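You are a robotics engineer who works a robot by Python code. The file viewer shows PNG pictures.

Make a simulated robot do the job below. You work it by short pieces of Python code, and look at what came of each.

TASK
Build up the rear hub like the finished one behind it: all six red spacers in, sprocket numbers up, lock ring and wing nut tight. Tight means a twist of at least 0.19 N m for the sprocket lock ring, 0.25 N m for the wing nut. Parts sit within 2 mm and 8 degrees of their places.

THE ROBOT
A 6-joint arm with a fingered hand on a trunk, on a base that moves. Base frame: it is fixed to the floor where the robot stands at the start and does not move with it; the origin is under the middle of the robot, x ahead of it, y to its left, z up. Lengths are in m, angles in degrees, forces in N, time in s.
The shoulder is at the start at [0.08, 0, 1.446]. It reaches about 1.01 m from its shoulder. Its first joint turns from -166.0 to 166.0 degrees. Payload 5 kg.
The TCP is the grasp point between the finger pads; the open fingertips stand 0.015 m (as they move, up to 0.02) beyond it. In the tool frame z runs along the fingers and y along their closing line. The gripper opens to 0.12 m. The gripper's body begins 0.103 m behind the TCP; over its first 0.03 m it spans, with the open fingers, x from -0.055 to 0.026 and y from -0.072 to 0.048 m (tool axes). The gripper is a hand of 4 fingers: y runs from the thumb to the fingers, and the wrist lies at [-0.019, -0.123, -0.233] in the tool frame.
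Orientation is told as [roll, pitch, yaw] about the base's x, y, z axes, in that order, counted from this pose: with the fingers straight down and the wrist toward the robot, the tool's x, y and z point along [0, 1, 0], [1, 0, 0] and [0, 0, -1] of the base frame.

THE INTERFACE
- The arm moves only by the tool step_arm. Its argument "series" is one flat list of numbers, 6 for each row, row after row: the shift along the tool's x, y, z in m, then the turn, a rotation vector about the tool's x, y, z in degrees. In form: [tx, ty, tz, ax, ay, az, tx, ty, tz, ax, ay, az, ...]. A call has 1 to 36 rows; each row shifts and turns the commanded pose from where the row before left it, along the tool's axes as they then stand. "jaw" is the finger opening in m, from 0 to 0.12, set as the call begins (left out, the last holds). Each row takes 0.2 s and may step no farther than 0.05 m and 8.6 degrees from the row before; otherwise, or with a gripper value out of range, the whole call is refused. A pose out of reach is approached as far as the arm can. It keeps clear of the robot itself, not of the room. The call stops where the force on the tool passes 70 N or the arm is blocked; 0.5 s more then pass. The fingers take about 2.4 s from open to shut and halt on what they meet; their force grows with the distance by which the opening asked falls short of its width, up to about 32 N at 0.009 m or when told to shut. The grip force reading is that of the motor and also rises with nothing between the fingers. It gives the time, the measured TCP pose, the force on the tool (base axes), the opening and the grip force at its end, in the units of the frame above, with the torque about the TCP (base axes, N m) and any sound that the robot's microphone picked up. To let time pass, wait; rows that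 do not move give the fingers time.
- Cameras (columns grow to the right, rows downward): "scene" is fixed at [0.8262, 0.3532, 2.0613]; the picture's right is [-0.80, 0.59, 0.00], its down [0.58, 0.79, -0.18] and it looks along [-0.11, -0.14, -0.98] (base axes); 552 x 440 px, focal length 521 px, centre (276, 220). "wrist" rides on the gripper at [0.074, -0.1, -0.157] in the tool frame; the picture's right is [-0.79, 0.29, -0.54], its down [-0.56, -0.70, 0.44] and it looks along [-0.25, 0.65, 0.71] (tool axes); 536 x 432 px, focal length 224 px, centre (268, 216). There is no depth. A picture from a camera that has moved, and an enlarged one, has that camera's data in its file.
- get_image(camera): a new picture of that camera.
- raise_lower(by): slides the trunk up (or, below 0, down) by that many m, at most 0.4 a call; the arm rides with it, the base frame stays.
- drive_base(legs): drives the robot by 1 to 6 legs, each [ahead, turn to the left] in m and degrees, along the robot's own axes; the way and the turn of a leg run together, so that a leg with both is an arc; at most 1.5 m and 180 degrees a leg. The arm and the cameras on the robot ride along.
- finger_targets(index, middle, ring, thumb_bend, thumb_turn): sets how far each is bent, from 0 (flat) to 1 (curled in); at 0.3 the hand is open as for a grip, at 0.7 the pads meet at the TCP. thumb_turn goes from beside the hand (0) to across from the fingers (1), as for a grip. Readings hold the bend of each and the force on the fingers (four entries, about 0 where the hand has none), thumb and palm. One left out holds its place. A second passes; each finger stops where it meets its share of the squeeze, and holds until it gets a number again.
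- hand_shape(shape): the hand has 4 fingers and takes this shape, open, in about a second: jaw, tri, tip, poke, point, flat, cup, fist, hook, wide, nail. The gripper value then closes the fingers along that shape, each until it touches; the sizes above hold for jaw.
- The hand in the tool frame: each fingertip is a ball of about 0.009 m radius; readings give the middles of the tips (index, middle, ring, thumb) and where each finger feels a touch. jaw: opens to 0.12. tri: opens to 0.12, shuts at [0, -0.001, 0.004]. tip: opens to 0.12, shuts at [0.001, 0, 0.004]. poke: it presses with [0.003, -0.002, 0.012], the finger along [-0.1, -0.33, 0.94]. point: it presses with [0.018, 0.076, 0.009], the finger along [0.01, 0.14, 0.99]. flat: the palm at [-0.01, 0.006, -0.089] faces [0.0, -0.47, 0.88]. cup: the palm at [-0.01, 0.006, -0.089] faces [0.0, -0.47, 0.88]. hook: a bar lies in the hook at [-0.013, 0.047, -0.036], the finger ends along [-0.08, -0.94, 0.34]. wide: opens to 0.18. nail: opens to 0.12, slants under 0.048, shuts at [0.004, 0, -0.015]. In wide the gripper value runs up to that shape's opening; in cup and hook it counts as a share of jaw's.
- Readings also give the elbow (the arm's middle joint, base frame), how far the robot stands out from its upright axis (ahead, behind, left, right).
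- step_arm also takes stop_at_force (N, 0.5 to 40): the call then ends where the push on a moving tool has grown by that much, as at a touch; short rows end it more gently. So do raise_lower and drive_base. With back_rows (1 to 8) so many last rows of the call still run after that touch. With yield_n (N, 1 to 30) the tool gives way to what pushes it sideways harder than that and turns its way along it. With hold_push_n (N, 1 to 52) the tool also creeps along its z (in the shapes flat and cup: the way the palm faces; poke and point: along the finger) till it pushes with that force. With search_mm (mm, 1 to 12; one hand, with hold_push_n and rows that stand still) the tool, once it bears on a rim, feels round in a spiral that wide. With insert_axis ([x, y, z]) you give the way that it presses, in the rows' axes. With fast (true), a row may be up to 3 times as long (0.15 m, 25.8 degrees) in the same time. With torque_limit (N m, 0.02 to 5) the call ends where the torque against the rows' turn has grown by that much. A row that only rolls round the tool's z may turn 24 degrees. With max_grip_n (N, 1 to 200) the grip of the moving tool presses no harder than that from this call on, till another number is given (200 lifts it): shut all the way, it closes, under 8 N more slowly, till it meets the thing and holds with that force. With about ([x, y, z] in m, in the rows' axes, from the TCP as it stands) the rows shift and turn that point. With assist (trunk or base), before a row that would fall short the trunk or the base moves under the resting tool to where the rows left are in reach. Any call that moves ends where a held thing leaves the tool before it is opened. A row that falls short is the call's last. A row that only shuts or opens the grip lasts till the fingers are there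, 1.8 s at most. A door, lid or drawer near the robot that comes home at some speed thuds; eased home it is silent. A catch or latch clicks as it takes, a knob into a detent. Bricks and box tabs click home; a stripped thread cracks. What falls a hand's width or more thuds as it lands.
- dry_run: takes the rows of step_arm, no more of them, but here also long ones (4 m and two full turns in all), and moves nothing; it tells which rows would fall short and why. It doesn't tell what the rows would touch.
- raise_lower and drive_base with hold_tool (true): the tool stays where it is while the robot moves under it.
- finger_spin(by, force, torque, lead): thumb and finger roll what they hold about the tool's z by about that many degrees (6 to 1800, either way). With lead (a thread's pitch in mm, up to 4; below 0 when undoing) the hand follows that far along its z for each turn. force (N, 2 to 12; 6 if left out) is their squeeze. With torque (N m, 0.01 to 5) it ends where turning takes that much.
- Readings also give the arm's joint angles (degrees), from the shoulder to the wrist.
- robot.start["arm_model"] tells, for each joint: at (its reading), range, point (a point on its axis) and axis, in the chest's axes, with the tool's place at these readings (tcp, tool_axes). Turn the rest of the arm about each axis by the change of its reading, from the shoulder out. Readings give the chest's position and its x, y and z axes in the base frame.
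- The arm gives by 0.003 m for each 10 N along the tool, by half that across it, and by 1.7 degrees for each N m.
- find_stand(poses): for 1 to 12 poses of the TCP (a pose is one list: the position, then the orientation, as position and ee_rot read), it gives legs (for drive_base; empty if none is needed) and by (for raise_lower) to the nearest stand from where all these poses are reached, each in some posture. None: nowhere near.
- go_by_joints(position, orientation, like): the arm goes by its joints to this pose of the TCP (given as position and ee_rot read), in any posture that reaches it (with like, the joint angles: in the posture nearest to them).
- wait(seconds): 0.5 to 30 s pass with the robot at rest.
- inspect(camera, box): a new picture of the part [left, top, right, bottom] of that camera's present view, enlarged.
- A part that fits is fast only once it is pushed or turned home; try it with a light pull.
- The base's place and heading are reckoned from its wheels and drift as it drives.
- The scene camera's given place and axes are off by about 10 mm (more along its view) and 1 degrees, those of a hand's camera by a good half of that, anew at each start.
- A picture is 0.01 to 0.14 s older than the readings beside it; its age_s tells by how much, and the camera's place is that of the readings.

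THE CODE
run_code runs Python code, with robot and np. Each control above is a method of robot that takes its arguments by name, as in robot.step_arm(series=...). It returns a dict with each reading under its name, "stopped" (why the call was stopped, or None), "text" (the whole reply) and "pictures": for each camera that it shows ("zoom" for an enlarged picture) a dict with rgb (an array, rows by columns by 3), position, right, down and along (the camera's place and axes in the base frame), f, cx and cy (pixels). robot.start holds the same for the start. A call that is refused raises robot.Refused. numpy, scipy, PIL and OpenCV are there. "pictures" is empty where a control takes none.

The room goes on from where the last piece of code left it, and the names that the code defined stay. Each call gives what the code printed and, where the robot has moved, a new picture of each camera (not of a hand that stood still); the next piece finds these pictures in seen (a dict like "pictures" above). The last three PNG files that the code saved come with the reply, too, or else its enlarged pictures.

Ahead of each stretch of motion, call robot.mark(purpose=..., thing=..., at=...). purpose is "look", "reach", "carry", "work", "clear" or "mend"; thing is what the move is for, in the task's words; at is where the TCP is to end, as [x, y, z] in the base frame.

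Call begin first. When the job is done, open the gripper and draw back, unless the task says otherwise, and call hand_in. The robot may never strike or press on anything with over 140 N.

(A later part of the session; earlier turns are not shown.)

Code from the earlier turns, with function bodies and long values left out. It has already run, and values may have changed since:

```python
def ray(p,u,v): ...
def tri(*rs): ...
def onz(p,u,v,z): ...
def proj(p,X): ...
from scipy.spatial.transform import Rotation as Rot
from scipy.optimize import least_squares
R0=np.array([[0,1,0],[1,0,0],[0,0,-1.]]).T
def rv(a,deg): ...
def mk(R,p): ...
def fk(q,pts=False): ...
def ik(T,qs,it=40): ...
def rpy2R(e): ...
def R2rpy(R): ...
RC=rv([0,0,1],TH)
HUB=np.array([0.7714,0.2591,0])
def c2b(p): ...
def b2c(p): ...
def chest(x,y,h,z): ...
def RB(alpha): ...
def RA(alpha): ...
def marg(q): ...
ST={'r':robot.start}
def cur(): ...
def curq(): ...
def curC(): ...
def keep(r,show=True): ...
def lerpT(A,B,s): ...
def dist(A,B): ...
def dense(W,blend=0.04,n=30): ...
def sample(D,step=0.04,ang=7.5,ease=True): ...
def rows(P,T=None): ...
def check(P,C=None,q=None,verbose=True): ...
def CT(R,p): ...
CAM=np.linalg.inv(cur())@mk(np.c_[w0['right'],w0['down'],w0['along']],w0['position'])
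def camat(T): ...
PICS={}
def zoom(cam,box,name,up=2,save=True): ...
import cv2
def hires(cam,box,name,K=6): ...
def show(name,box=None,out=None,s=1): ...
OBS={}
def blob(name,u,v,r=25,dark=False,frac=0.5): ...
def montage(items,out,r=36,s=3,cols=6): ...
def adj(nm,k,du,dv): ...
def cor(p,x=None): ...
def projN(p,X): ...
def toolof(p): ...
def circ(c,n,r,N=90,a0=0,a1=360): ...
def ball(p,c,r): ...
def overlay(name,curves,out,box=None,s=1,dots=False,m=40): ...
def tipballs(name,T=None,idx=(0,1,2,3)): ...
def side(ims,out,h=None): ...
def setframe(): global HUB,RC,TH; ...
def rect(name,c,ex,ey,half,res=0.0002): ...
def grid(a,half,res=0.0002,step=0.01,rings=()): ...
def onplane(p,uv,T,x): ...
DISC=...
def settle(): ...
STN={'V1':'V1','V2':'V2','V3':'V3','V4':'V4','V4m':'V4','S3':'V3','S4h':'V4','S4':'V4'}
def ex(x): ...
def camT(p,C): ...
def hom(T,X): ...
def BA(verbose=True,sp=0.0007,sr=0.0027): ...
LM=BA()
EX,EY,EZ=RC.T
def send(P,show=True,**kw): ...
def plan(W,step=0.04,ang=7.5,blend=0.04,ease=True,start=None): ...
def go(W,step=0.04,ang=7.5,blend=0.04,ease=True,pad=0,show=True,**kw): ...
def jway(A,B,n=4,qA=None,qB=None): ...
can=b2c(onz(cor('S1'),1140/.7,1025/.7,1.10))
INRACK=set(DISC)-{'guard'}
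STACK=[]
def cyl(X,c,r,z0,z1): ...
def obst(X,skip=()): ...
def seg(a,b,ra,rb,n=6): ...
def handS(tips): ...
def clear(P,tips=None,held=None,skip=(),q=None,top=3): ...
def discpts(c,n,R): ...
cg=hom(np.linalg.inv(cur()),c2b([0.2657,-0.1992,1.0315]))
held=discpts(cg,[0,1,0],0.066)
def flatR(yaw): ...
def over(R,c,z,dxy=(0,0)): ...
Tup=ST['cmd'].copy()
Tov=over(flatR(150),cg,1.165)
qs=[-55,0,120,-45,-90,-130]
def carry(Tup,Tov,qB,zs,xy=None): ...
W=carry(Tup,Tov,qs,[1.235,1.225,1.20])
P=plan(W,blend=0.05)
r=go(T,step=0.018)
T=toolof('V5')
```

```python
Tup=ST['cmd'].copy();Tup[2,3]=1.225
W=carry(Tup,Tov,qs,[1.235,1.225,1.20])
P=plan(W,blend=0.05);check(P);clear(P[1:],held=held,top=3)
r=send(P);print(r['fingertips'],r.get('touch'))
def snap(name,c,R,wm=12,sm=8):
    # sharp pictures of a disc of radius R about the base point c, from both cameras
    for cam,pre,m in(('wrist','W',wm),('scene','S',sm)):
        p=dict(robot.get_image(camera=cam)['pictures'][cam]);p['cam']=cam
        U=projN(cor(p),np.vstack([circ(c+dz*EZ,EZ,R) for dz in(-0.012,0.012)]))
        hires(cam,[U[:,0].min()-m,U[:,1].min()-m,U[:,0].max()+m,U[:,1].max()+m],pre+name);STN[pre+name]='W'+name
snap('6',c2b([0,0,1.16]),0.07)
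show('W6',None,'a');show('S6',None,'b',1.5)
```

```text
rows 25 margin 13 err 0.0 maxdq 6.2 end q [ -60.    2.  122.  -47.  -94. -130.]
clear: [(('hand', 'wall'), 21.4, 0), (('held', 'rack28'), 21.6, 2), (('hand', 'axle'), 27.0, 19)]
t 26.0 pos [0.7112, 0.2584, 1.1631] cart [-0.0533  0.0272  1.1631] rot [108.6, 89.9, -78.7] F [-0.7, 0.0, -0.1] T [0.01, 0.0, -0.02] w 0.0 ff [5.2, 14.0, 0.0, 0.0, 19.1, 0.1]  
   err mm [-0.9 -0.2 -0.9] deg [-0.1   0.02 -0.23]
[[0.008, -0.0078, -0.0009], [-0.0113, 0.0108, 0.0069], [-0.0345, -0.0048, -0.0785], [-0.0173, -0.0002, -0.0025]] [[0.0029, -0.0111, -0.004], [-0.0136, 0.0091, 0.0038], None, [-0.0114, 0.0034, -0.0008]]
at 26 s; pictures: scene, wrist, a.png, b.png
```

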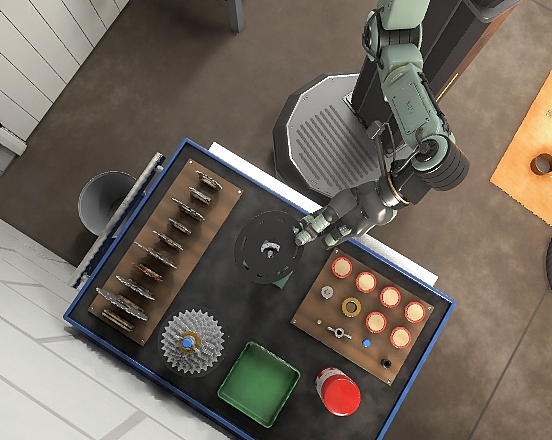

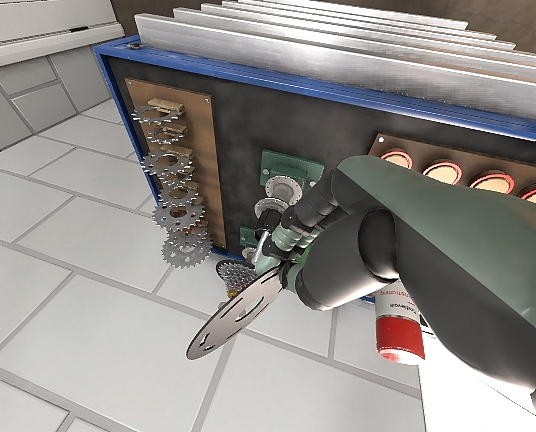

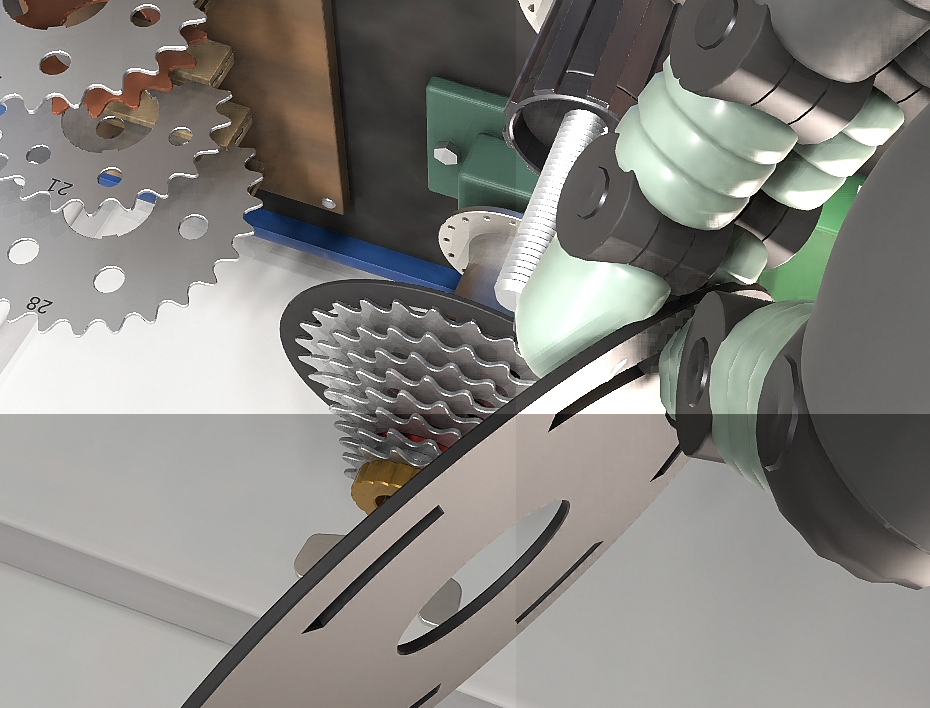

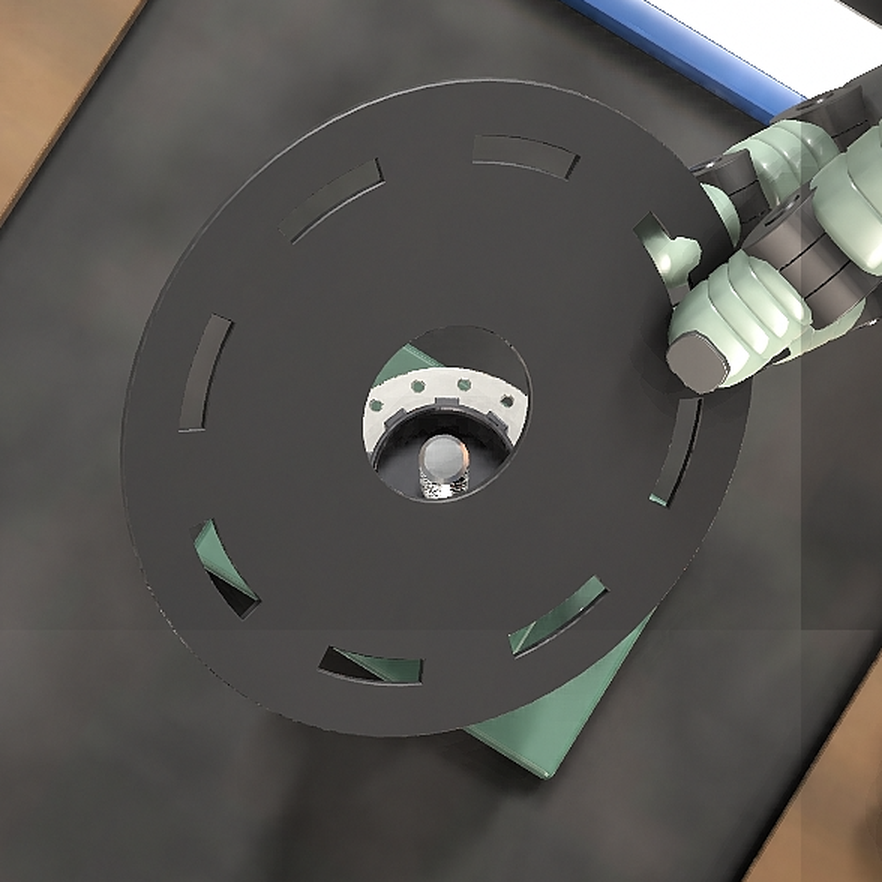

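```python
hires('wrist',[175,245,310,370],'W6');show('W6',None,'a',1.2)
def prof(N,R):
    # outline (x,y) with outward normals, tooth at angle 0
    if N==0:
        t=np.linspace(0,2*np.pi,240,endpoint=False);r=np.full_like(t,R)
    else:
        t=np.linspace(0,2*np.pi,N*14,endpoint=False);ph=np.abs((t*N/(2*np.pi)+.5)%1-.5)
        r=R-0.006*np.interp(ph,TOOTH[0],TOOTH[1])
    P=np.c_[r*np.cos(t),r*np.sin(t)];d=np.roll(P,-1,0)-np.roll(P,1,0);n=np.c_[d[:,1],-d[:,0]];return P,n/np.linalg.norm(n,axis=1)[:,None]
TOOTH=([0,0.06,0.11,0.2,0.28,0.38,0.5],[0,0.02,0.16,0.5,0.76,0.94,1])
def model(N,R,rh=0.0176,th=0.0018):
    P,n=prof(N,R);t=np.linspace(0,2*np.pi,120,endpoint=False)
    if N: t=t[np.abs((np.degrees(t)+60)%120-60)>12]
    H=np.c_[np.cos(t),np.sin(t)]
    return dict(P=np.vstack([P,H*rh]),n=np.vstack([n,-H]),th=th,R=R,N=N,hole=np.r_[np.zeros(len(P),bool),np.ones(len(H),bool)])
def silh(M,D,cam):
    P=np.c_[M['P'],np.zeros(len(M['P']))];n=np.c_[M['n'],np.zeros(len(P))]
    c=hom(np.linalg.inv(D),cam['position']);facing=((c-P)*n).sum(1)>0
    P[:,2]=np.where(facing,-1,1)*np.sign(c[2])*M['th']/2
    return P,n
def occluded(X,cam,SW,m=0.002):
    d=X-cam['position'];L=np.linalg.norm(d,axis=1);d/=L[:,None];o=np.zeros(len(X),bool)
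    for s in SW:
        v=s[:3]-cam['position'];t=np.clip(d@v,0,L)
        if np.linalg.norm(v)<s[3]+0.02: continue
        o|=np.linalg.norm(v-d*t[:,None],axis=1)<s[3]+m
    return o
def edges(img,U,Nn,w,pol=0):
    s=np.arange(-w-1,w+1.01,0.5);X=U[:,None,:]+Nn[:,None,:]*s[None,:,None]-.5;Tn=np.c_[-Nn[:,1],Nn[:,0]]
    A=sum(cv2.remap(img,(X[...,0]+k*Tn[:,None,0]).astype(np.float32),(X[...,1]+k*Tn[:,None,1]).astype(np.float32),cv2.INTER_LINEAR) for k in(-1,0,1))/3
    G=np.linalg.norm(A[:,4:]-A[:,:-4],axis=2);s=s[2:-2];Gw=G*np.exp(-0.5*(s/(0.9*w))**2)
    i=np.clip(Gw.argmax(1),1,len(s)-2);a,b,c=(G[np.arange(len(U)),i+k] for k in(-1,0,1))
    off=s[i]+np.clip(0.25*(a-c)/np.minimum(a-2*b+c,-1e-6),-.5,.5)
    return off,b
def fitdisc(M,D,names,ws=(14,8,4,3),hand=True,prior=None,verbose=True,extra=()):
    cams=[cor(n) for n in names];imgs=[cv2.GaussianBlur(c['rgb'].astype(np.float32),(0,0),0.8) for c in cams];D0=D.copy()
    SW=[]
    if hand:
        S=handS(PICS[names[0]]['tips']);Tt=toolof([n for n in names if PICS[n]['cam']=='wrist'][0]) if any(PICS[n]['cam']=='wrist' for n in names) else cur()
        SW=list(np.c_[hom(Tt,S[:,:3]),S[:,3]])
    SW+=list(extra)
    pr=np.array([.01,.01,.01,.3,.3,.2 if M['N'] else 1e-5]) if prior is None else np.array(prior)
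    for w in ws:
        dat=[]
        for cam,img in zip(cams,imgs):
            P,n=silh(M,D,cam);X=hom(D,P);U=projN(cam,X)
            tg=projN(cam,hom(D,P+np.c_[-n[:,1],n[:,0],n[:,2]]*1e-4))-U;Nn=np.c_[tg[:,1],-tg[:,0]];Nn/=np.linalg.norm(Nn,axis=1)[:,None]
            ok=(U[:,0]>w+2)&(U[:,1]>w+2)&(U[:,0]<img.shape[1]-w-2)&(U[:,1]<img.shape[0]-w-2)&~occluded(X,cam,SW)
            if ok.sum()==0: continue
            ww=w*(1.6 if cam['cam']=='wrist' else 1);off,g=edges(img,U[ok],Nn[ok],ww);k=g>8
            dat.append((cam,P[ok][k],(U[ok]+Nn[ok]*off[:,None])[k],Nn[ok][k],np.minimum(1,g[k]/30)))
        def f(x,det=False):
            E=D@ex(x[:6]);r=[]
            for cam,P,U,Nn,wt in dat:
                X=hom(E,P)+(x[6:9] if cam['cam']=='wrist' else 0);r.append(((projN(cam,X)-U)*Nn).sum(1)*wt/(1.6 if cam['cam']=='wrist' else 1))
            if det: return r
            d=np.linalg.inv(D0)@E
            return np.r_[np.concatenate(r),np.r_[d[:3,3],Rot.from_matrix(d[:3,:3]).as_rotvec()]/pr,x[6:9]/0.00015]
        o=least_squares(f,np.zeros(9),x_scale=1e-3,loss='cauchy',f_scale=max(0.8,w/4));r=f(o.x,True);D=D@ex(o.x[:6])
    if verbose:
        n=RC.T@D[:3,2];e=RC.T@D[:3,0]
        print('disc at',(b2c(D[:3,3])*1000).round(2),'tilt toward x,y',np.degrees(np.arctan2(n[:2],n[2])).round(2),'tab az',round(np.degrees(np.arctan2(e[1],e[0]))%360,2),'inl',[(len(a),round(float((np.abs(a)<1.2).mean()),2)) for a in r],'woff',(o.x[6:9]*1000).round(2))
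    return D
def drawdisc(M,D,names,out,h=750):
    ims=[]
    for n in names:
        P,_=silh(M,D,cor(n));ims.append(overlay(n,[hom(D,P)],None,s='fit',dots=True,m=25))
    side(ims,out,h=h)
MG=model(0,0.066,0.0177,0.002)
p=cor('S6');c,e=tri(ray(p,448/1.5,413/1.5),ray(cor('W6'),(238-175)*6,(316-245)*6));print(b2c(c),e)
T=toolof('W6')
def frame(c,n,x=None):
    n=np.array(n)/np.linalg.norm(n);x=np.cross([0,1.,0.01],n) if x is None else np.array(x)-n*(n@x);x/=np.linalg.norm(x);return mk(np.c_[x,np.cross(n,x),n],c)
# first guess from a few hand-picked rim points
ptsS=np.array([(490,78),(260,155),(121,450),(215,660),(400,737),(610,660),(750,400),(640,120)])/1.5
def f(x):
    D=frame(c+x[:3],EZ+x[3]*EX+x[4]*EY);r=[]
    for uv in ptsS:
        o,d=ray(p,*uv);X=o+d*((D[:3,3]-o)@D[:3,2])/(d@D[:3,2]);r.append(np.linalg.norm(X-D[:3,3])-0.066)
    return np.r_[r,x[:3]*0.3]
for s in(1,-1):
    o=least_squares(f,[0,0,0,0,s*0.5]);print(o.x,o.cost)
```

```text
[-0.001   0.0039  1.2002] [0.003259584844736018, 0.003259584844735961]
[ 0.     -0.0038 -0.0049  0.1573  0.7609] 1.0678667277371008e-05
[ 0.0014 -0.0081 -0.0048  0.0517 -0.5491] 1.3293982686573414e-05
at 26 s; pictures: a.png
```

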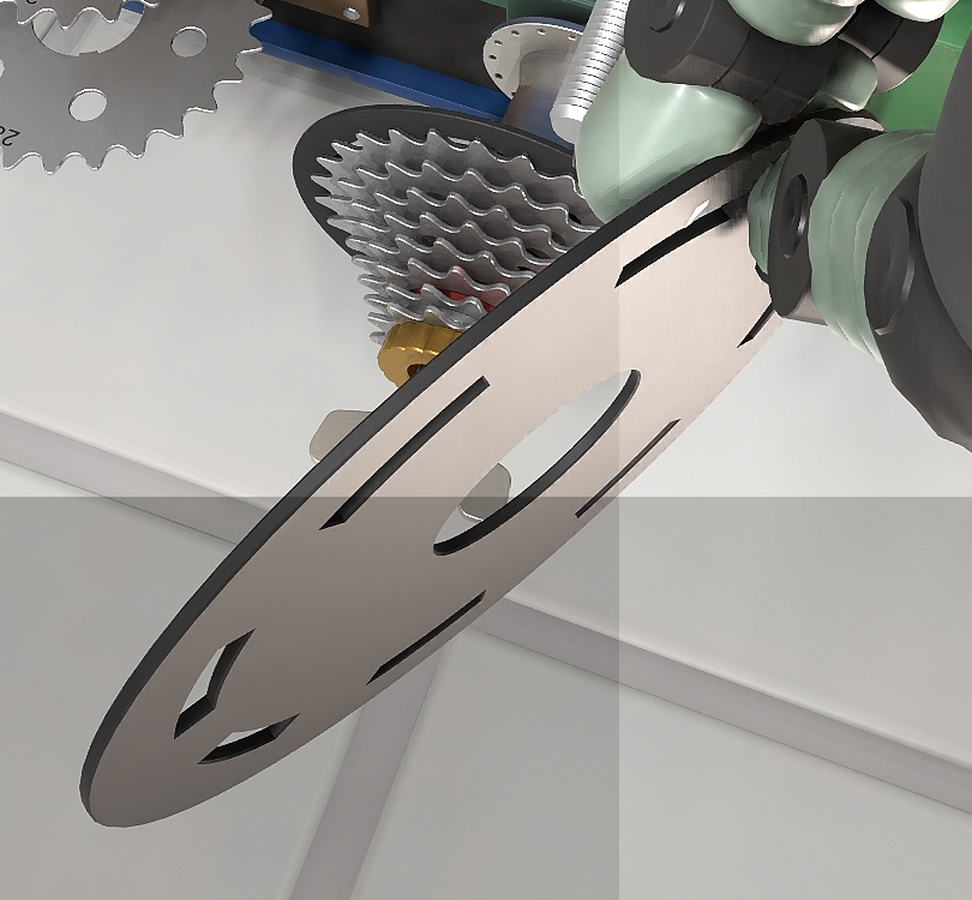

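```python
ptsW=np.array([(790,117),(640,200),(440,345),(250,530),(105,725),(80,790),(110,827),(250,772),(450,635),(650,455)])/1.2
pw=cor('W6')
def fpts(D,R,p,pts):
    U=projN(p,hom(D,circ([0,0,0],[0,0,1],R,1500)));return [np.linalg.norm(U-uv,axis=1).min() for uv in pts]
def f(x):
    D=frame(c+x[:3],EZ+x[3]*EX+x[4]*EY);return np.r_[fpts(D,0.066,p,ptsS),fpts(D,0.066,pw,ptsW)]
o=least_squares(f,[0,-0.004,-0.005,0.15,0.76],diff_step=1e-2,x_scale=[1e-3]*3+[.02]*2);print(o.x,o.cost)
D=frame(c+o.x[:3],EZ+o.x[3]*EX+o.x[4]*EY)
D=fitdisc(MG,D,['W6','S6']);drawdisc(MG,D,['W6','S6'],'a')
G=np.linalg.inv(toolof('W6'))@D;print(G)
```

```text
[-0.0019  0.0014 -0.0014  0.1211  1.2846] 8582.163709269013
disc at [  -4.07    1.78 1172.76] tilt toward x,y [ 9.21 53.71] tab az 336.65 inl [(131, 0.53), (187, 0.56)] woff [-0.03  0.05  0.01]
[[-0.108  -0.6618 -0.7418 -0.0017]
 [-0.3612  0.7212 -0.5909 -0.0075]
 [ 0.9262  0.2041 -0.317   0.0551]
 [ 0.      0.      0.      1.    ]]
at 26 s; pictures: a.png
```

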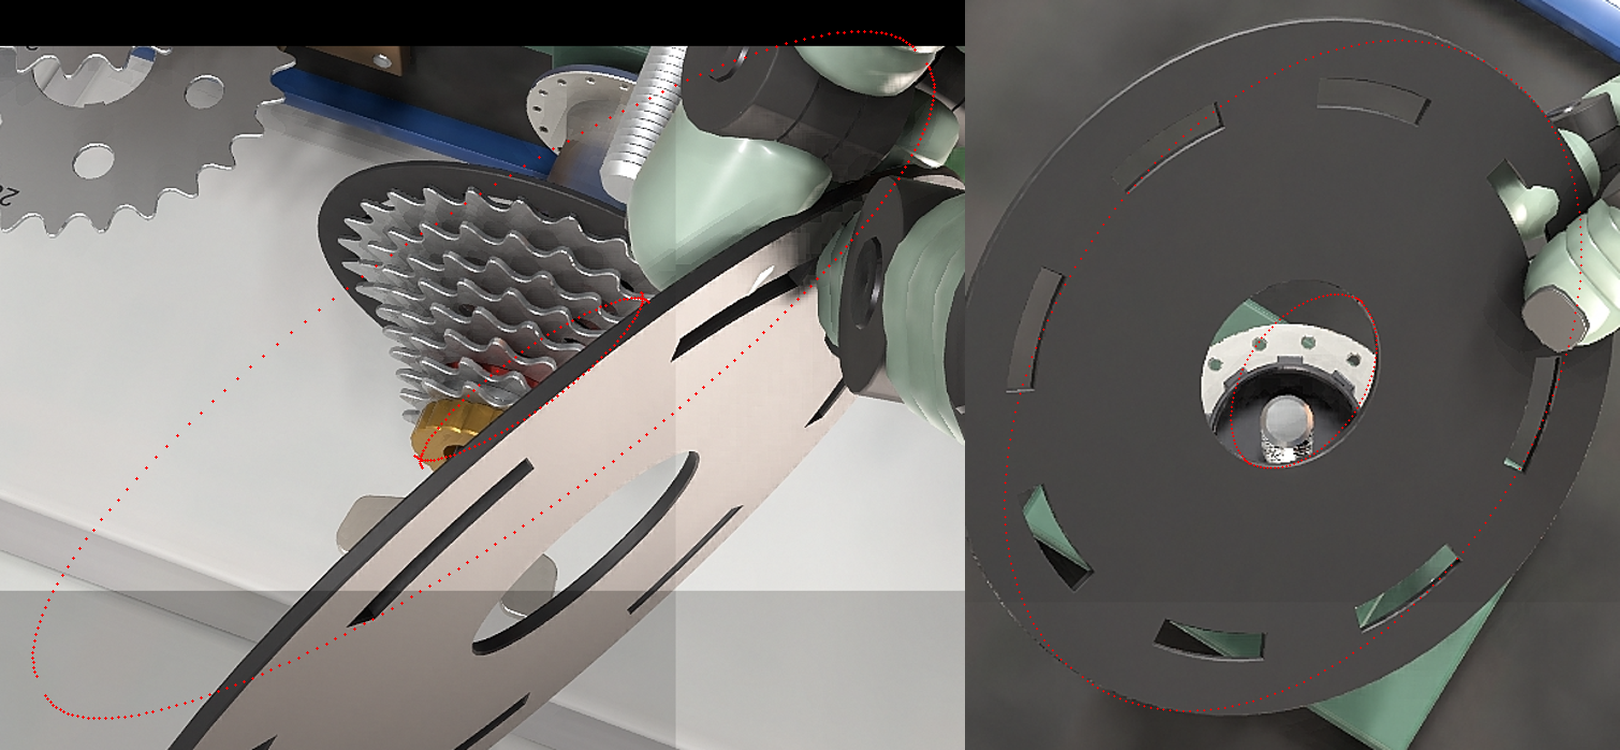

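```python
def sampson(D,R,p,pts):
    K=np.array([[p['f'],0,p['cx']],[0,p['f'],p['cy']],[0,0,1]]);Rc=np.c_[p['right'],p['down'],p['along']].T
    H=K@Rc@np.c_[D[:3,0]*R,D[:3,1]*R,D[:3,3]-p['position']];Hi=np.linalg.inv(H);C=Hi.T@np.diag([1,1,-1.])@Hi
    U=np.c_[np.array(pts,float),np.ones(len(pts))];g=U@C;return (g*U).sum(1)/(2*np.linalg.norm(g[:,:2],axis=1))
c,e=tri(ray(p,448/1.5,413/1.5),ray(pw,538/1.2,462/1.2));print(b2c(c),e)
def f(x):
    D=frame(c+x[:3],EZ+x[3]*EX+x[4]*EY);return np.r_[sampson(D,0.066,p,ptsS),sampson(D,0.066,pw,ptsW)]
for s in(0.7,-0.5):
    o=least_squares(f,[0,0,0,0.1,s],x_scale=[1e-3]*3+[.02]*2);print(o.x,o.cost)
    if s==0.7 or o.cost<best.cost: best=o
D=frame(c+best.x[:3],EZ+best.x[3]*EX+best.x[4]*EY)
D=fitdisc(MG,D,['W6','S6'],ws=(6,4,3));drawdisc(MG,D,['W6','S6'],'a')
G=np.linalg.inv(toolof('W6'))@D;print(G)
```

```text
[-0.0017  0.0078  1.191 ] [0.007819503785436856, 0.007819503785436721]
[-0.0004  0.0043  0.0009  0.1242  1.6244] 7854.364299990123
[ 0.0009 -0.0031  0.0089  0.2166  1.2078] 7938.969061839934
disc at [  -0.58   11.7  1192.09] tilt toward x,y [ 7.98 58.78] tab az 336.66 inl [(131, 0.73), (68, 0.46)] woff [-0.    0.53 -0.01]
[[-0.1027 -0.6245 -0.7741 -0.012 ]
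 [-0.4622  0.719  -0.5188 -0.0269]
 [ 0.8807  0.3047 -0.3626  0.0533]
 [ 0.      0.      0.      1.    ]]
at 26 s; pictures: a.png
```

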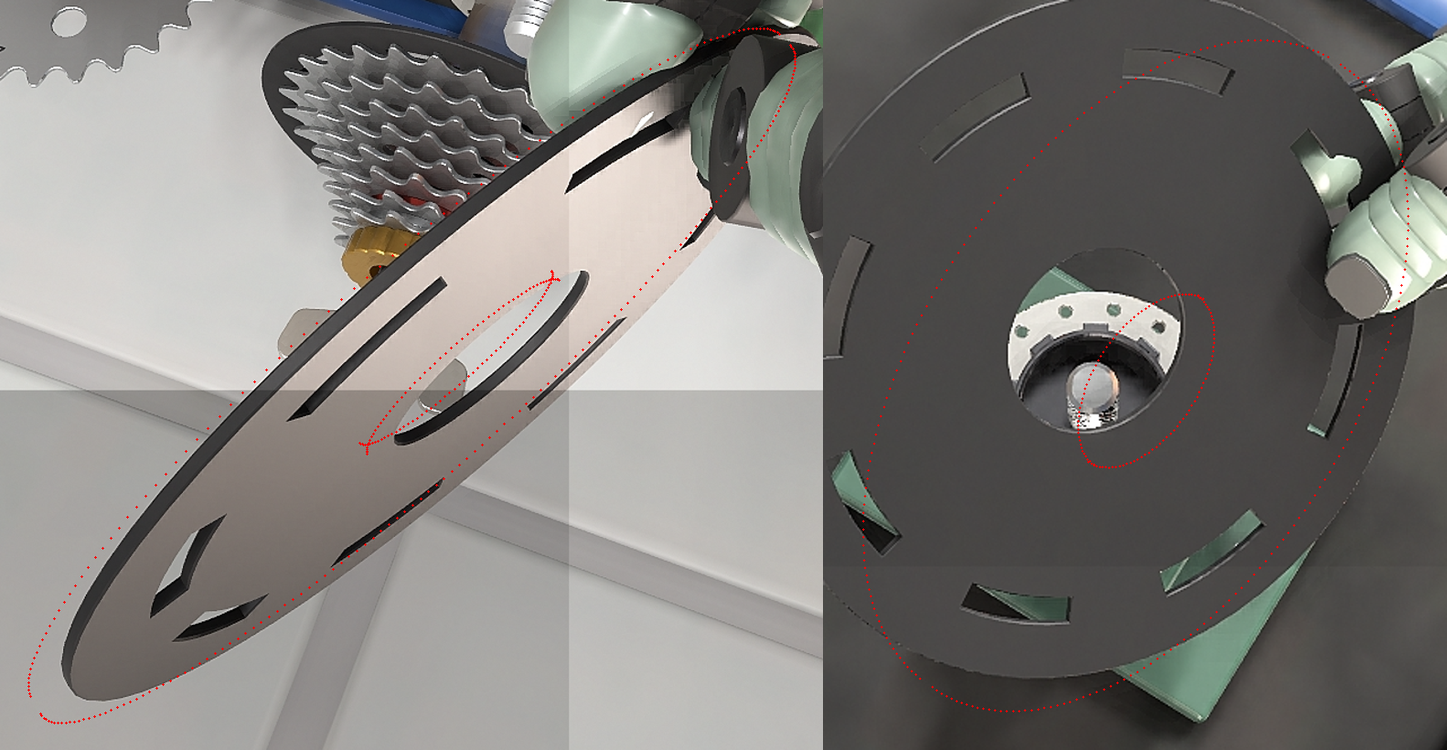

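```python
zoom('scene',[225,195,335,295],'a');zoom('wrist',[175,235,330,375],'b');zoom('scene',[225,195,335,295],'c');
```

```text
at 26 s; pictures: a.png, b.png, c.png
```

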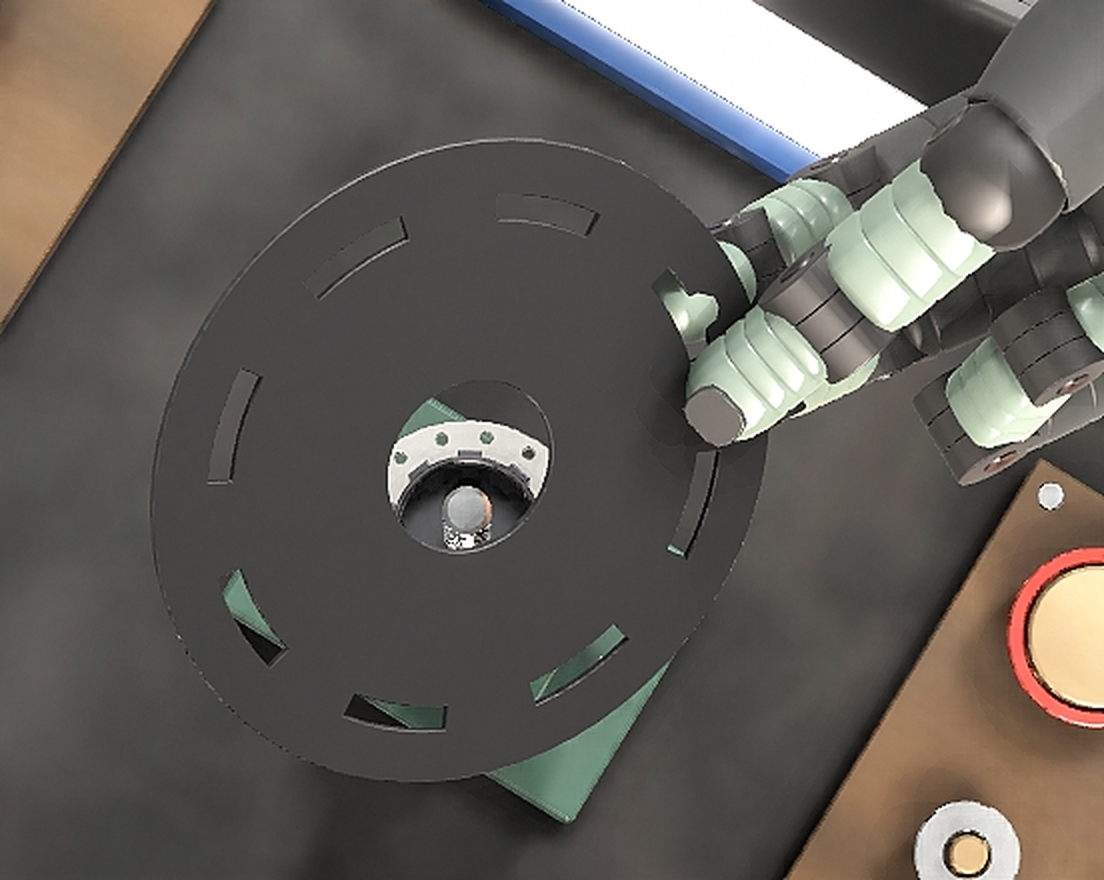

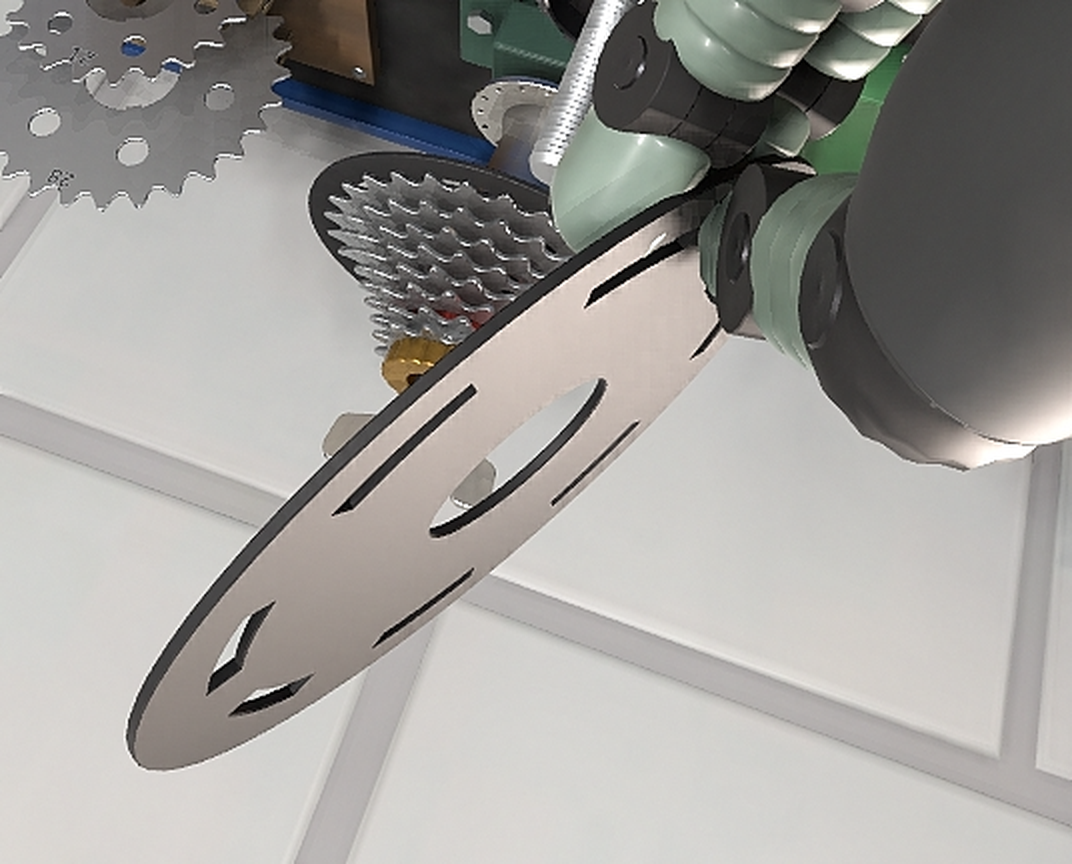

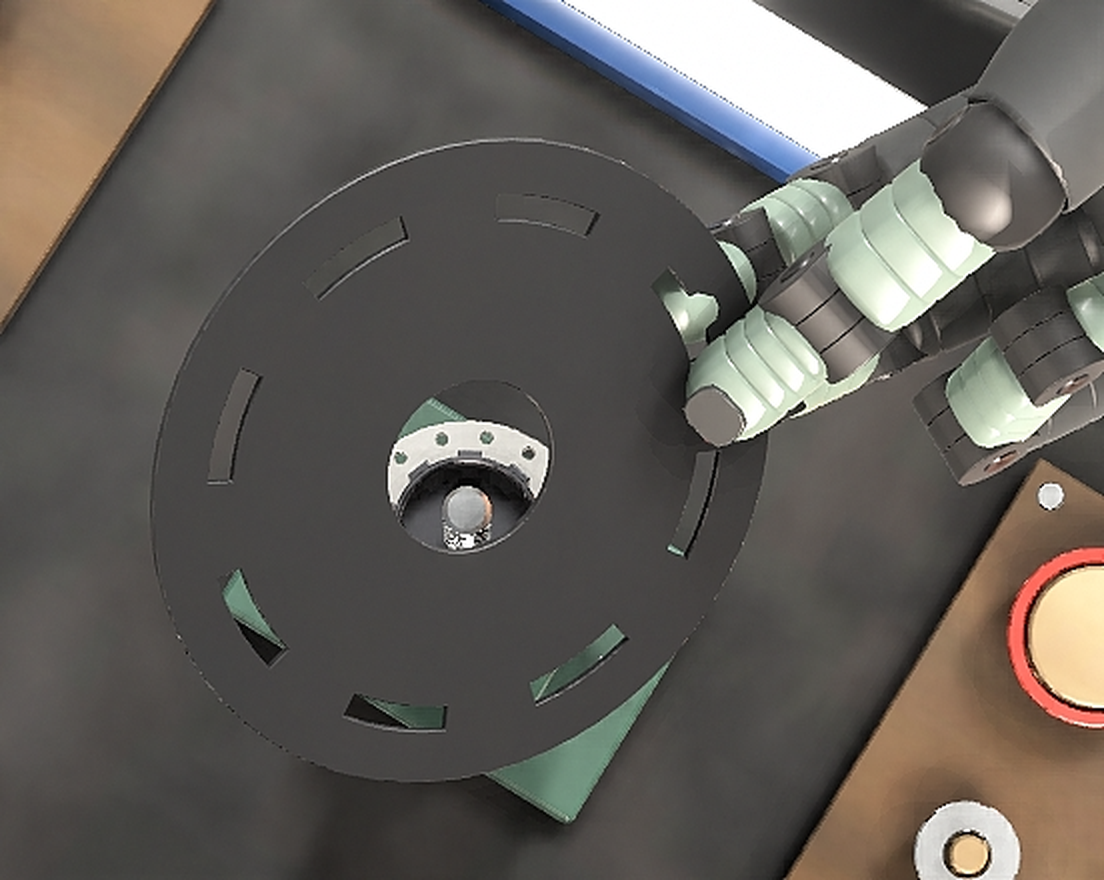

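```python
hires('wrist',[100,20,536,380],'W6f');STN['W6f']='W6'
print(PICS['W6f']['position'],PICS['W6']['position'],(cur()@CAM)[:3,3],PICS['W6f']['along'],(cur()@CAM)[:3,2])
overlay('W6f',[circ(LM[k],EZ,0.004) for k in LM]+tipballs('W6f',idx=(0,1,3)),'a',box=(0,0,2616,2160),s=0.6);
```

```text
[0.5464 0.2053 1.2633] [0.5464 0.2053 1.2633] [0.5461 0.205  1.2618] [ 0.7407  0.1597 -0.6526] [ 0.7395  0.1569 -0.6545]
at 26 s; pictures: a.png
```

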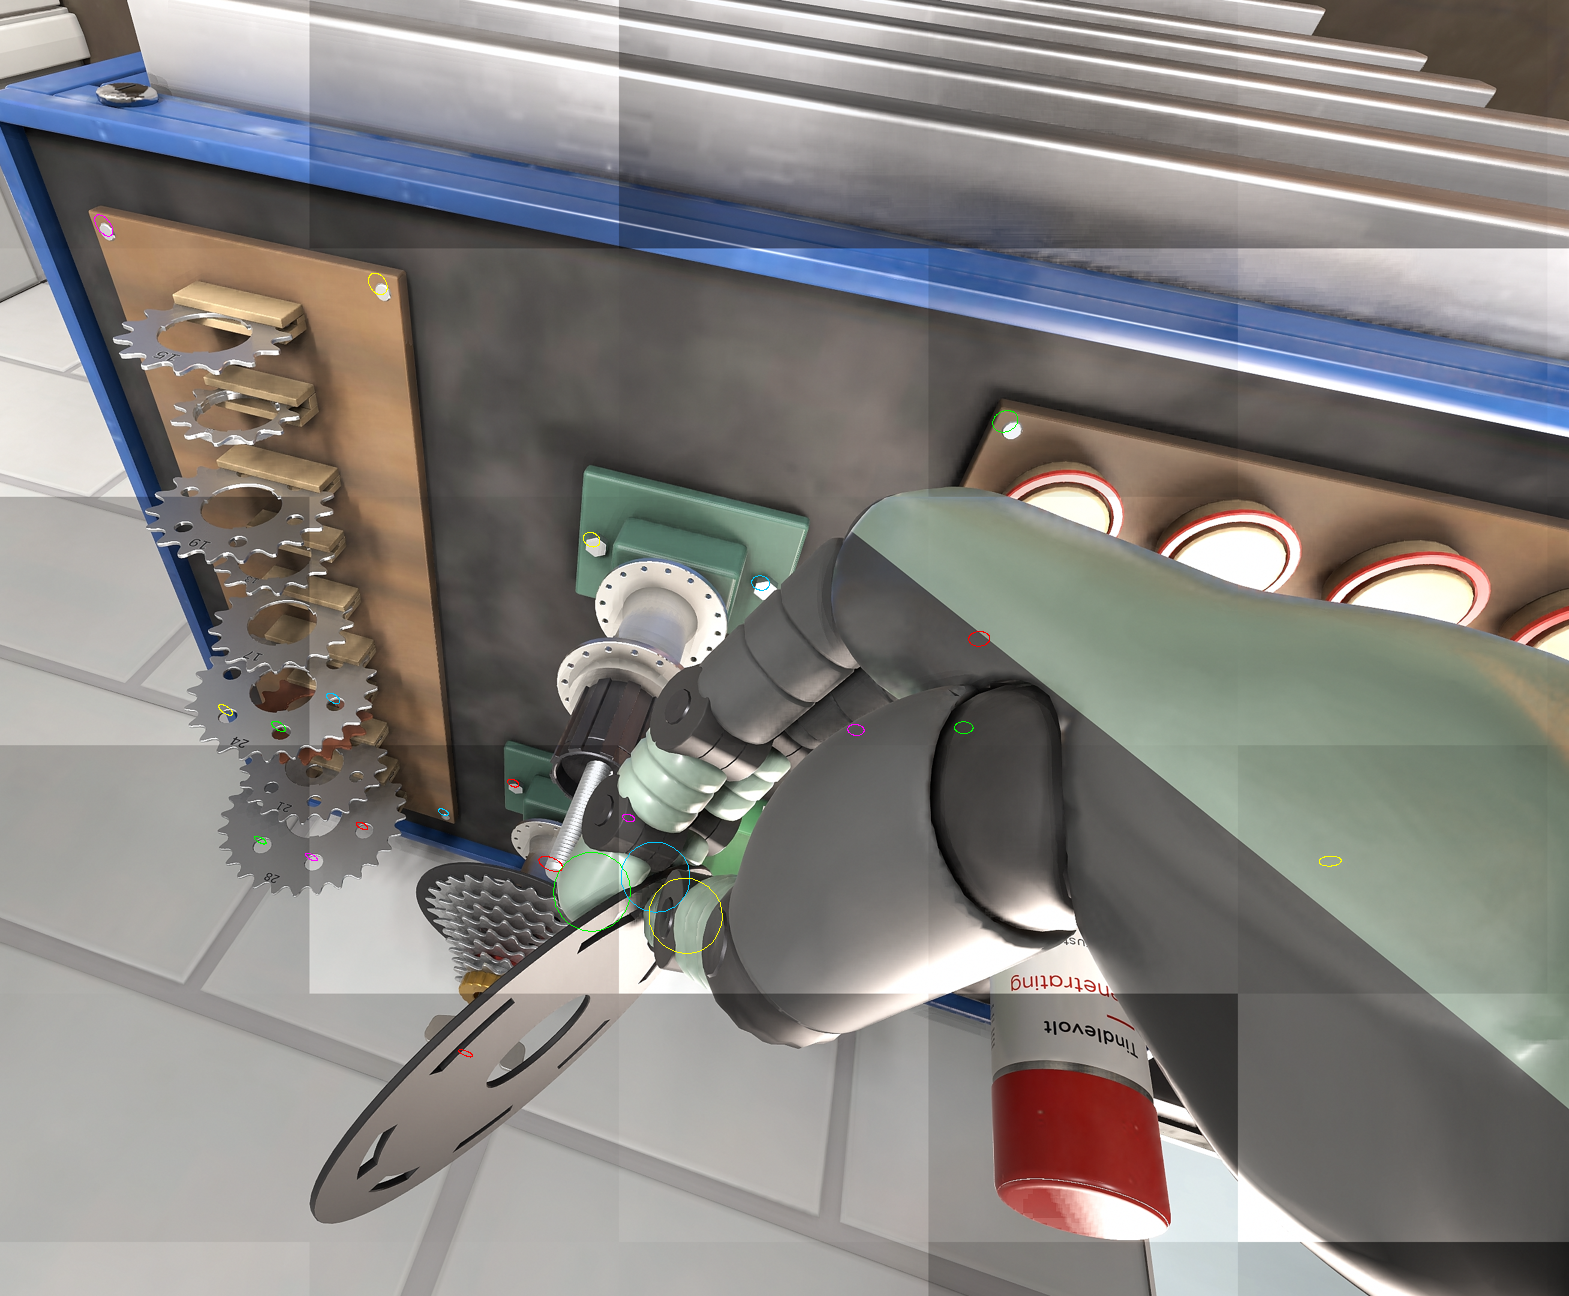

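```python
for cam in('scene','wrist'):
    r=robot.get_image(camera=cam);print(cam,r['pictures'][cam]['age_s'],r['text'])
hires('scene',[285,205,345,265],'S6t')
side([overlay('S6t',tipballs('S6t',toolof('W6'),idx=(0,1,3)),None,s=3),overlay('W6f',tipballs('W6f',idx=(0,1,3)),None,s=2)],'a',h=600)
for nm,pp,pts,x0 in(('S',p,ptsS,[0,-0.008,0,0.15,0.7]),('W',pw,ptsW,[0,0.008,0,0.15,1.5])):
    f=lambda x: np.r_[sampson(frame(c+x[:3],EZ+x[3]*EX+x[4]*EY),0.066,pp,pts),x[2]*100]
    o=least_squares(f,x0,x_scale=[1e-3]*3+[.02]*2);D=frame(c+o.x[:3],EZ+o.x[3]*EX+o.x[4]*EY)
    print(nm,o.cost,b2c(D[:3,3]),RC.T@D[:3,2],(np.linalg.inv(toolof('W6'))@D)[:3,2:].T)
```

```text
scene 0.089 taken
wrist 0.017 taken
S 18.332953442695118 [-0.0057 -0.0021  1.1651] [0.1136 0.5367 0.8361] [[-0.5206 -0.8371 -0.1677]
 [ 0.0025  0.0001  0.0557]]
W 10.302923022322961 [0.0018 0.0137 1.1893] [0.0416 0.8502 0.5248] [[-0.7563 -0.5268 -0.3879]
 [-0.015  -0.0241  0.0543]]
at 26 s; pictures: a.png
```

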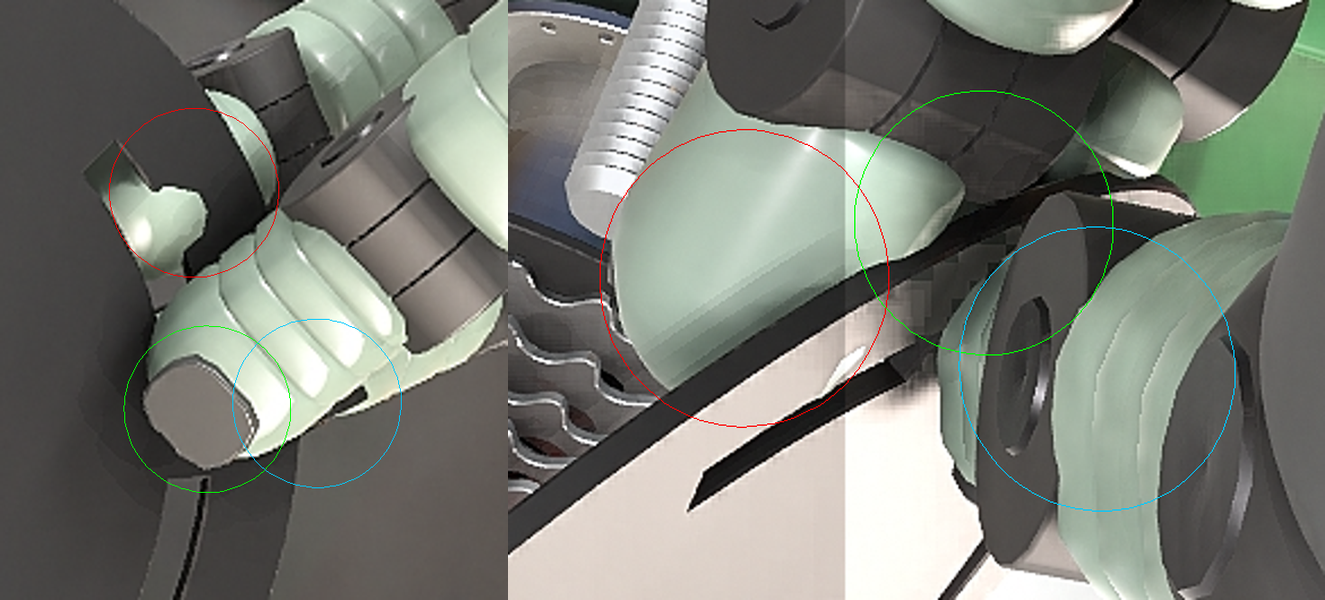

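```python
robot.mark(purpose='mend',thing='spoke guard disc',at=[float(x) for x in cur()[:3,3]])
r=keep(robot.step_arm(series=[0]*18,max_grip_n=8));print(r['text'])
```

```text
t 27.1 pos [0.7112, 0.2584, 1.1631] cart [-0.0533  0.0272  1.1631] rot [147.1, 89.9, -39.9] F [0.3, 0.3, -0.2] T [0.0, 0.02, 0.0] w 0.0 ff [2.6, 15.4, 0.0, 0.1, 18.0, 0.1]  
clock: 27.1
position: [0.7112, 0.2584, 1.1631]
ee_rot: [147.1, 89.9, -39.9]
ft_force: [0.3, 0.3, -0.2]
mean force: [0.09, 0.03, -0.18]
ft_torque: [0.0, 0.02, 0.0]
width: 0.0
gripper_force: 8.5
shape: tri
bend: [0.72, 0.66, 1.0, 0.73, 1.0]
finger forces: [2.6, 15.4, 0.0, 0.1, 18.0, 0.1]
fingertips: [[0.0091, -0.0018, 0.0032], [-0.0092, 0.0112, 0.0082], [-0.0345, -0.0048, -0.0785], [-0.0155, 0.0038, -0.0026]]
touch: [[0.005, -0.0032, -0.0062], [-0.0125, 0.008, 0.0047], -, [-0.0111, 0.0067, 0.0014]]
joint angles: [-59.6, 2.0, 0.0, 121.6, -47.4, -93.9, -130.1]
elbow: [0.3287, 0.0451, 1.1295]
joints allow a turn about the tool's z of: [70.0, -60.0]
trunk travel left (down, up): [-0.815, 0.025]
robot x, y, heading: [0.2238, 0.0005, -0.1]
stands out: [0.513, 0.296, 0.367, 0.338]
chest position: [0.2217, -0.0006, 1.5356]
chest axes: [[1.0, -0.0029, 0.0], [0.0029, 1.0, -0.0001], [0.0, 0.0001, 1.0]]
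at 27 s; pictures: scene, wrist
```

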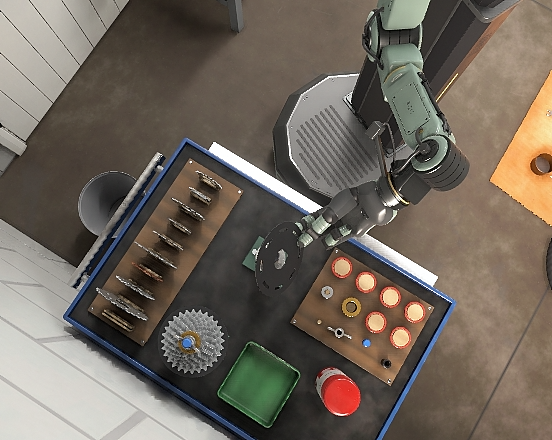

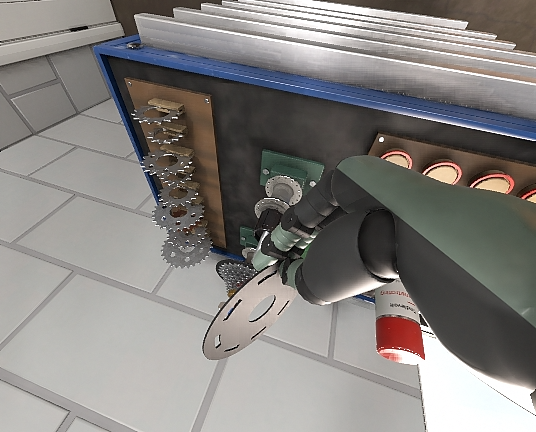

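```python
hires('wrist',[190,245,320,370],'W7');hires('scene',[245,205,335,300],'S7');STN['W7']='W7';STN['S7']='W7'
show('W7',None,'a',1.2);show('S7',None,'b',1.6)
```

```text
at 27 s; pictures: a.png, b.png
```

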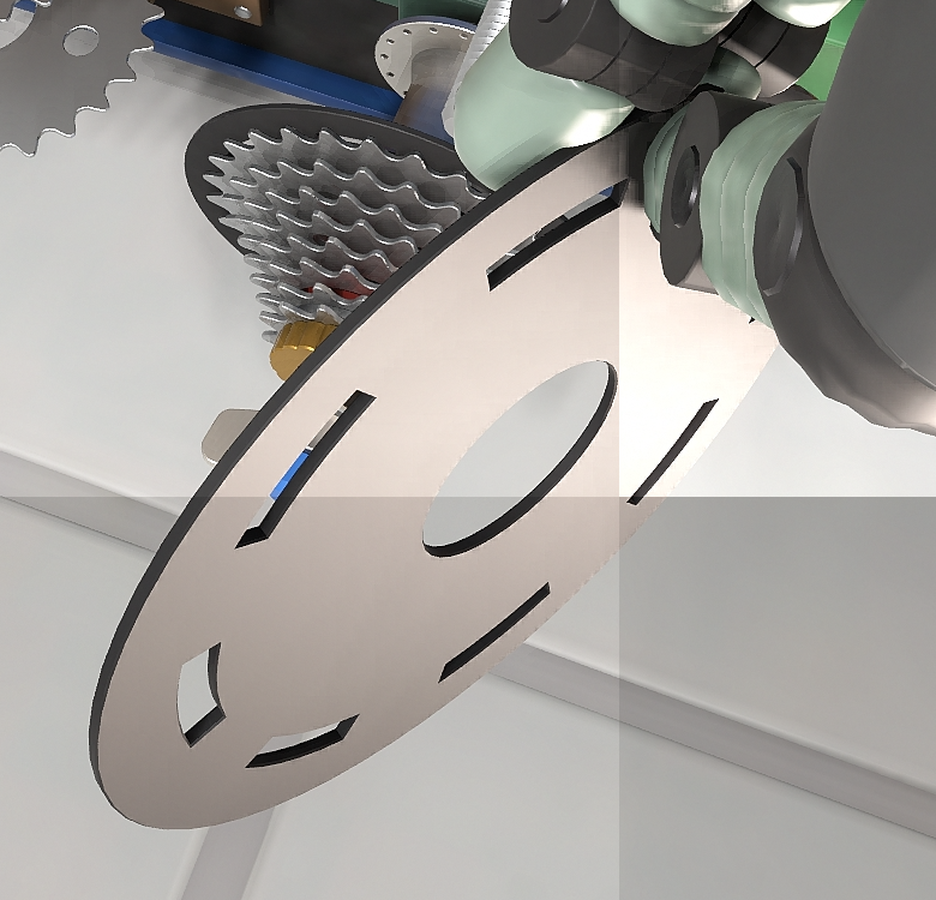

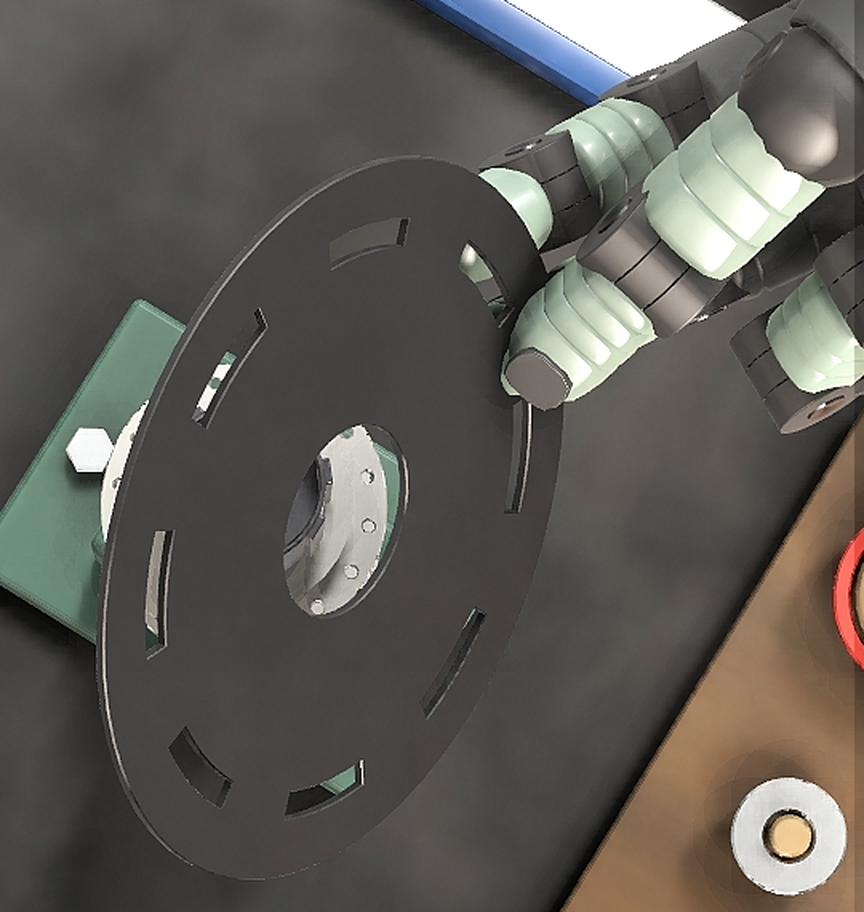

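```python
it=[]
for k,(u,v) in dict(rnr=(107,231),rnl=(382,292),b1=(1011,430),hR=(595,549),mR=(516,789),rfl=(445,814)).items():
    OBS['W6f',k]=blob('W6f',u/.6,v/.6,r=30,frac=0.7);it.append(('W6f',k,OBS['W6f',k]))
montage(it,'b',r=30,s=3)
STN['W6']='W6'
LM=BA(False);setframe();EX,EY,EZ=RC.T
p=cor('S7');pw=cor('W7')
ptsS=np.array([(410,155),(290,207),(180,335),(110,530),(97,680),(140,822),(255,880),(420,785),(530,590),(563,420)])/1.6
ptsW=np.array([(640,112),(490,193),(330,335),(180,525),(90,735),(110,805),(175,829),(350,775),(560,615),(720,430)])/1.2
c,e=tri(ray(p,346/1.6,520/1.6),ray(pw,520/1.2,458/1.2));print(b2c(c),e)
def f(x):
    D=frame(c+x[:3],EZ+x[3]*EX+x[4]*EY);return np.r_[sampson(D,0.066,p,ptsS),sampson(D,0.066,pw,ptsW)]
o=least_squares(f,[0,0,0,-0.3,1.5],x_scale=[1e-3]*3+[.02]*2);print(o.x,o.cost)
D=frame(c+o.x[:3],EZ+o.x[3]*EX+o.x[4]*EY)
D=fitdisc(MG,D,['W7','S7'],ws=(6,4,3));drawdisc(MG,D,['W7','S7'],'a')
G=np.linalg.inv(toolof('W7'))@D;print(G)
```

```text
w [-0.004  -0.0023 -0.0044 -0.0004  0.0016 -0.007 ] +- [0.0005 0.0006 0.0011 0.0015 0.0017 0.0019]
s [-0.0078 -0.0065 -0.0024 -0.0017  0.0049 -0.0186] +- [0.002  0.0017 0.0024 0.0016 0.0017 0.0018]
rms 0.48882230952427796 []
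V1 dp mm [ 0.8  0.4 -0.3] dr [ 0.12 -0.02 -0.03]
V2 dp mm [-0.9  0.1  0.5] dr [-0.19  0.02 -0.11]
V3 dp mm [-0.  -0.2 -0. ] dr [-0.03 -0.    0.03]
V4 dp mm [0.4 0.6 0.5] dr [ 0.02  0.06 -0.04]
W6 dp mm [-0.3 -0.9 -0.7] dr [-0.03  0.01 -0.01]
TH 22.856868183010572 [0.7697 0.2554 0.    ]
[0.0039 0.0247 1.1842] [0.00037594488950281295, 0.00037594488950284005]
[ 0.001   0.0003 -0.0002 -0.2667  1.5334] 76.30807361745045
disc at [   3.65   23.65 1177.54] tilt toward x,y [-13.05  57.29] tab az 336.16 inl [(108, 0.56), (307, 0.73)] woff [-0.03  0.04 -0.03]
[[-0.0812 -0.7456 -0.6614 -0.0256]
 [-0.6403  0.5475 -0.5386 -0.0123]
 [ 0.7637  0.3798 -0.522   0.0497]
 [ 0.      0.      0.      1.    ]]
at 27 s; pictures: b.png, a.png
```

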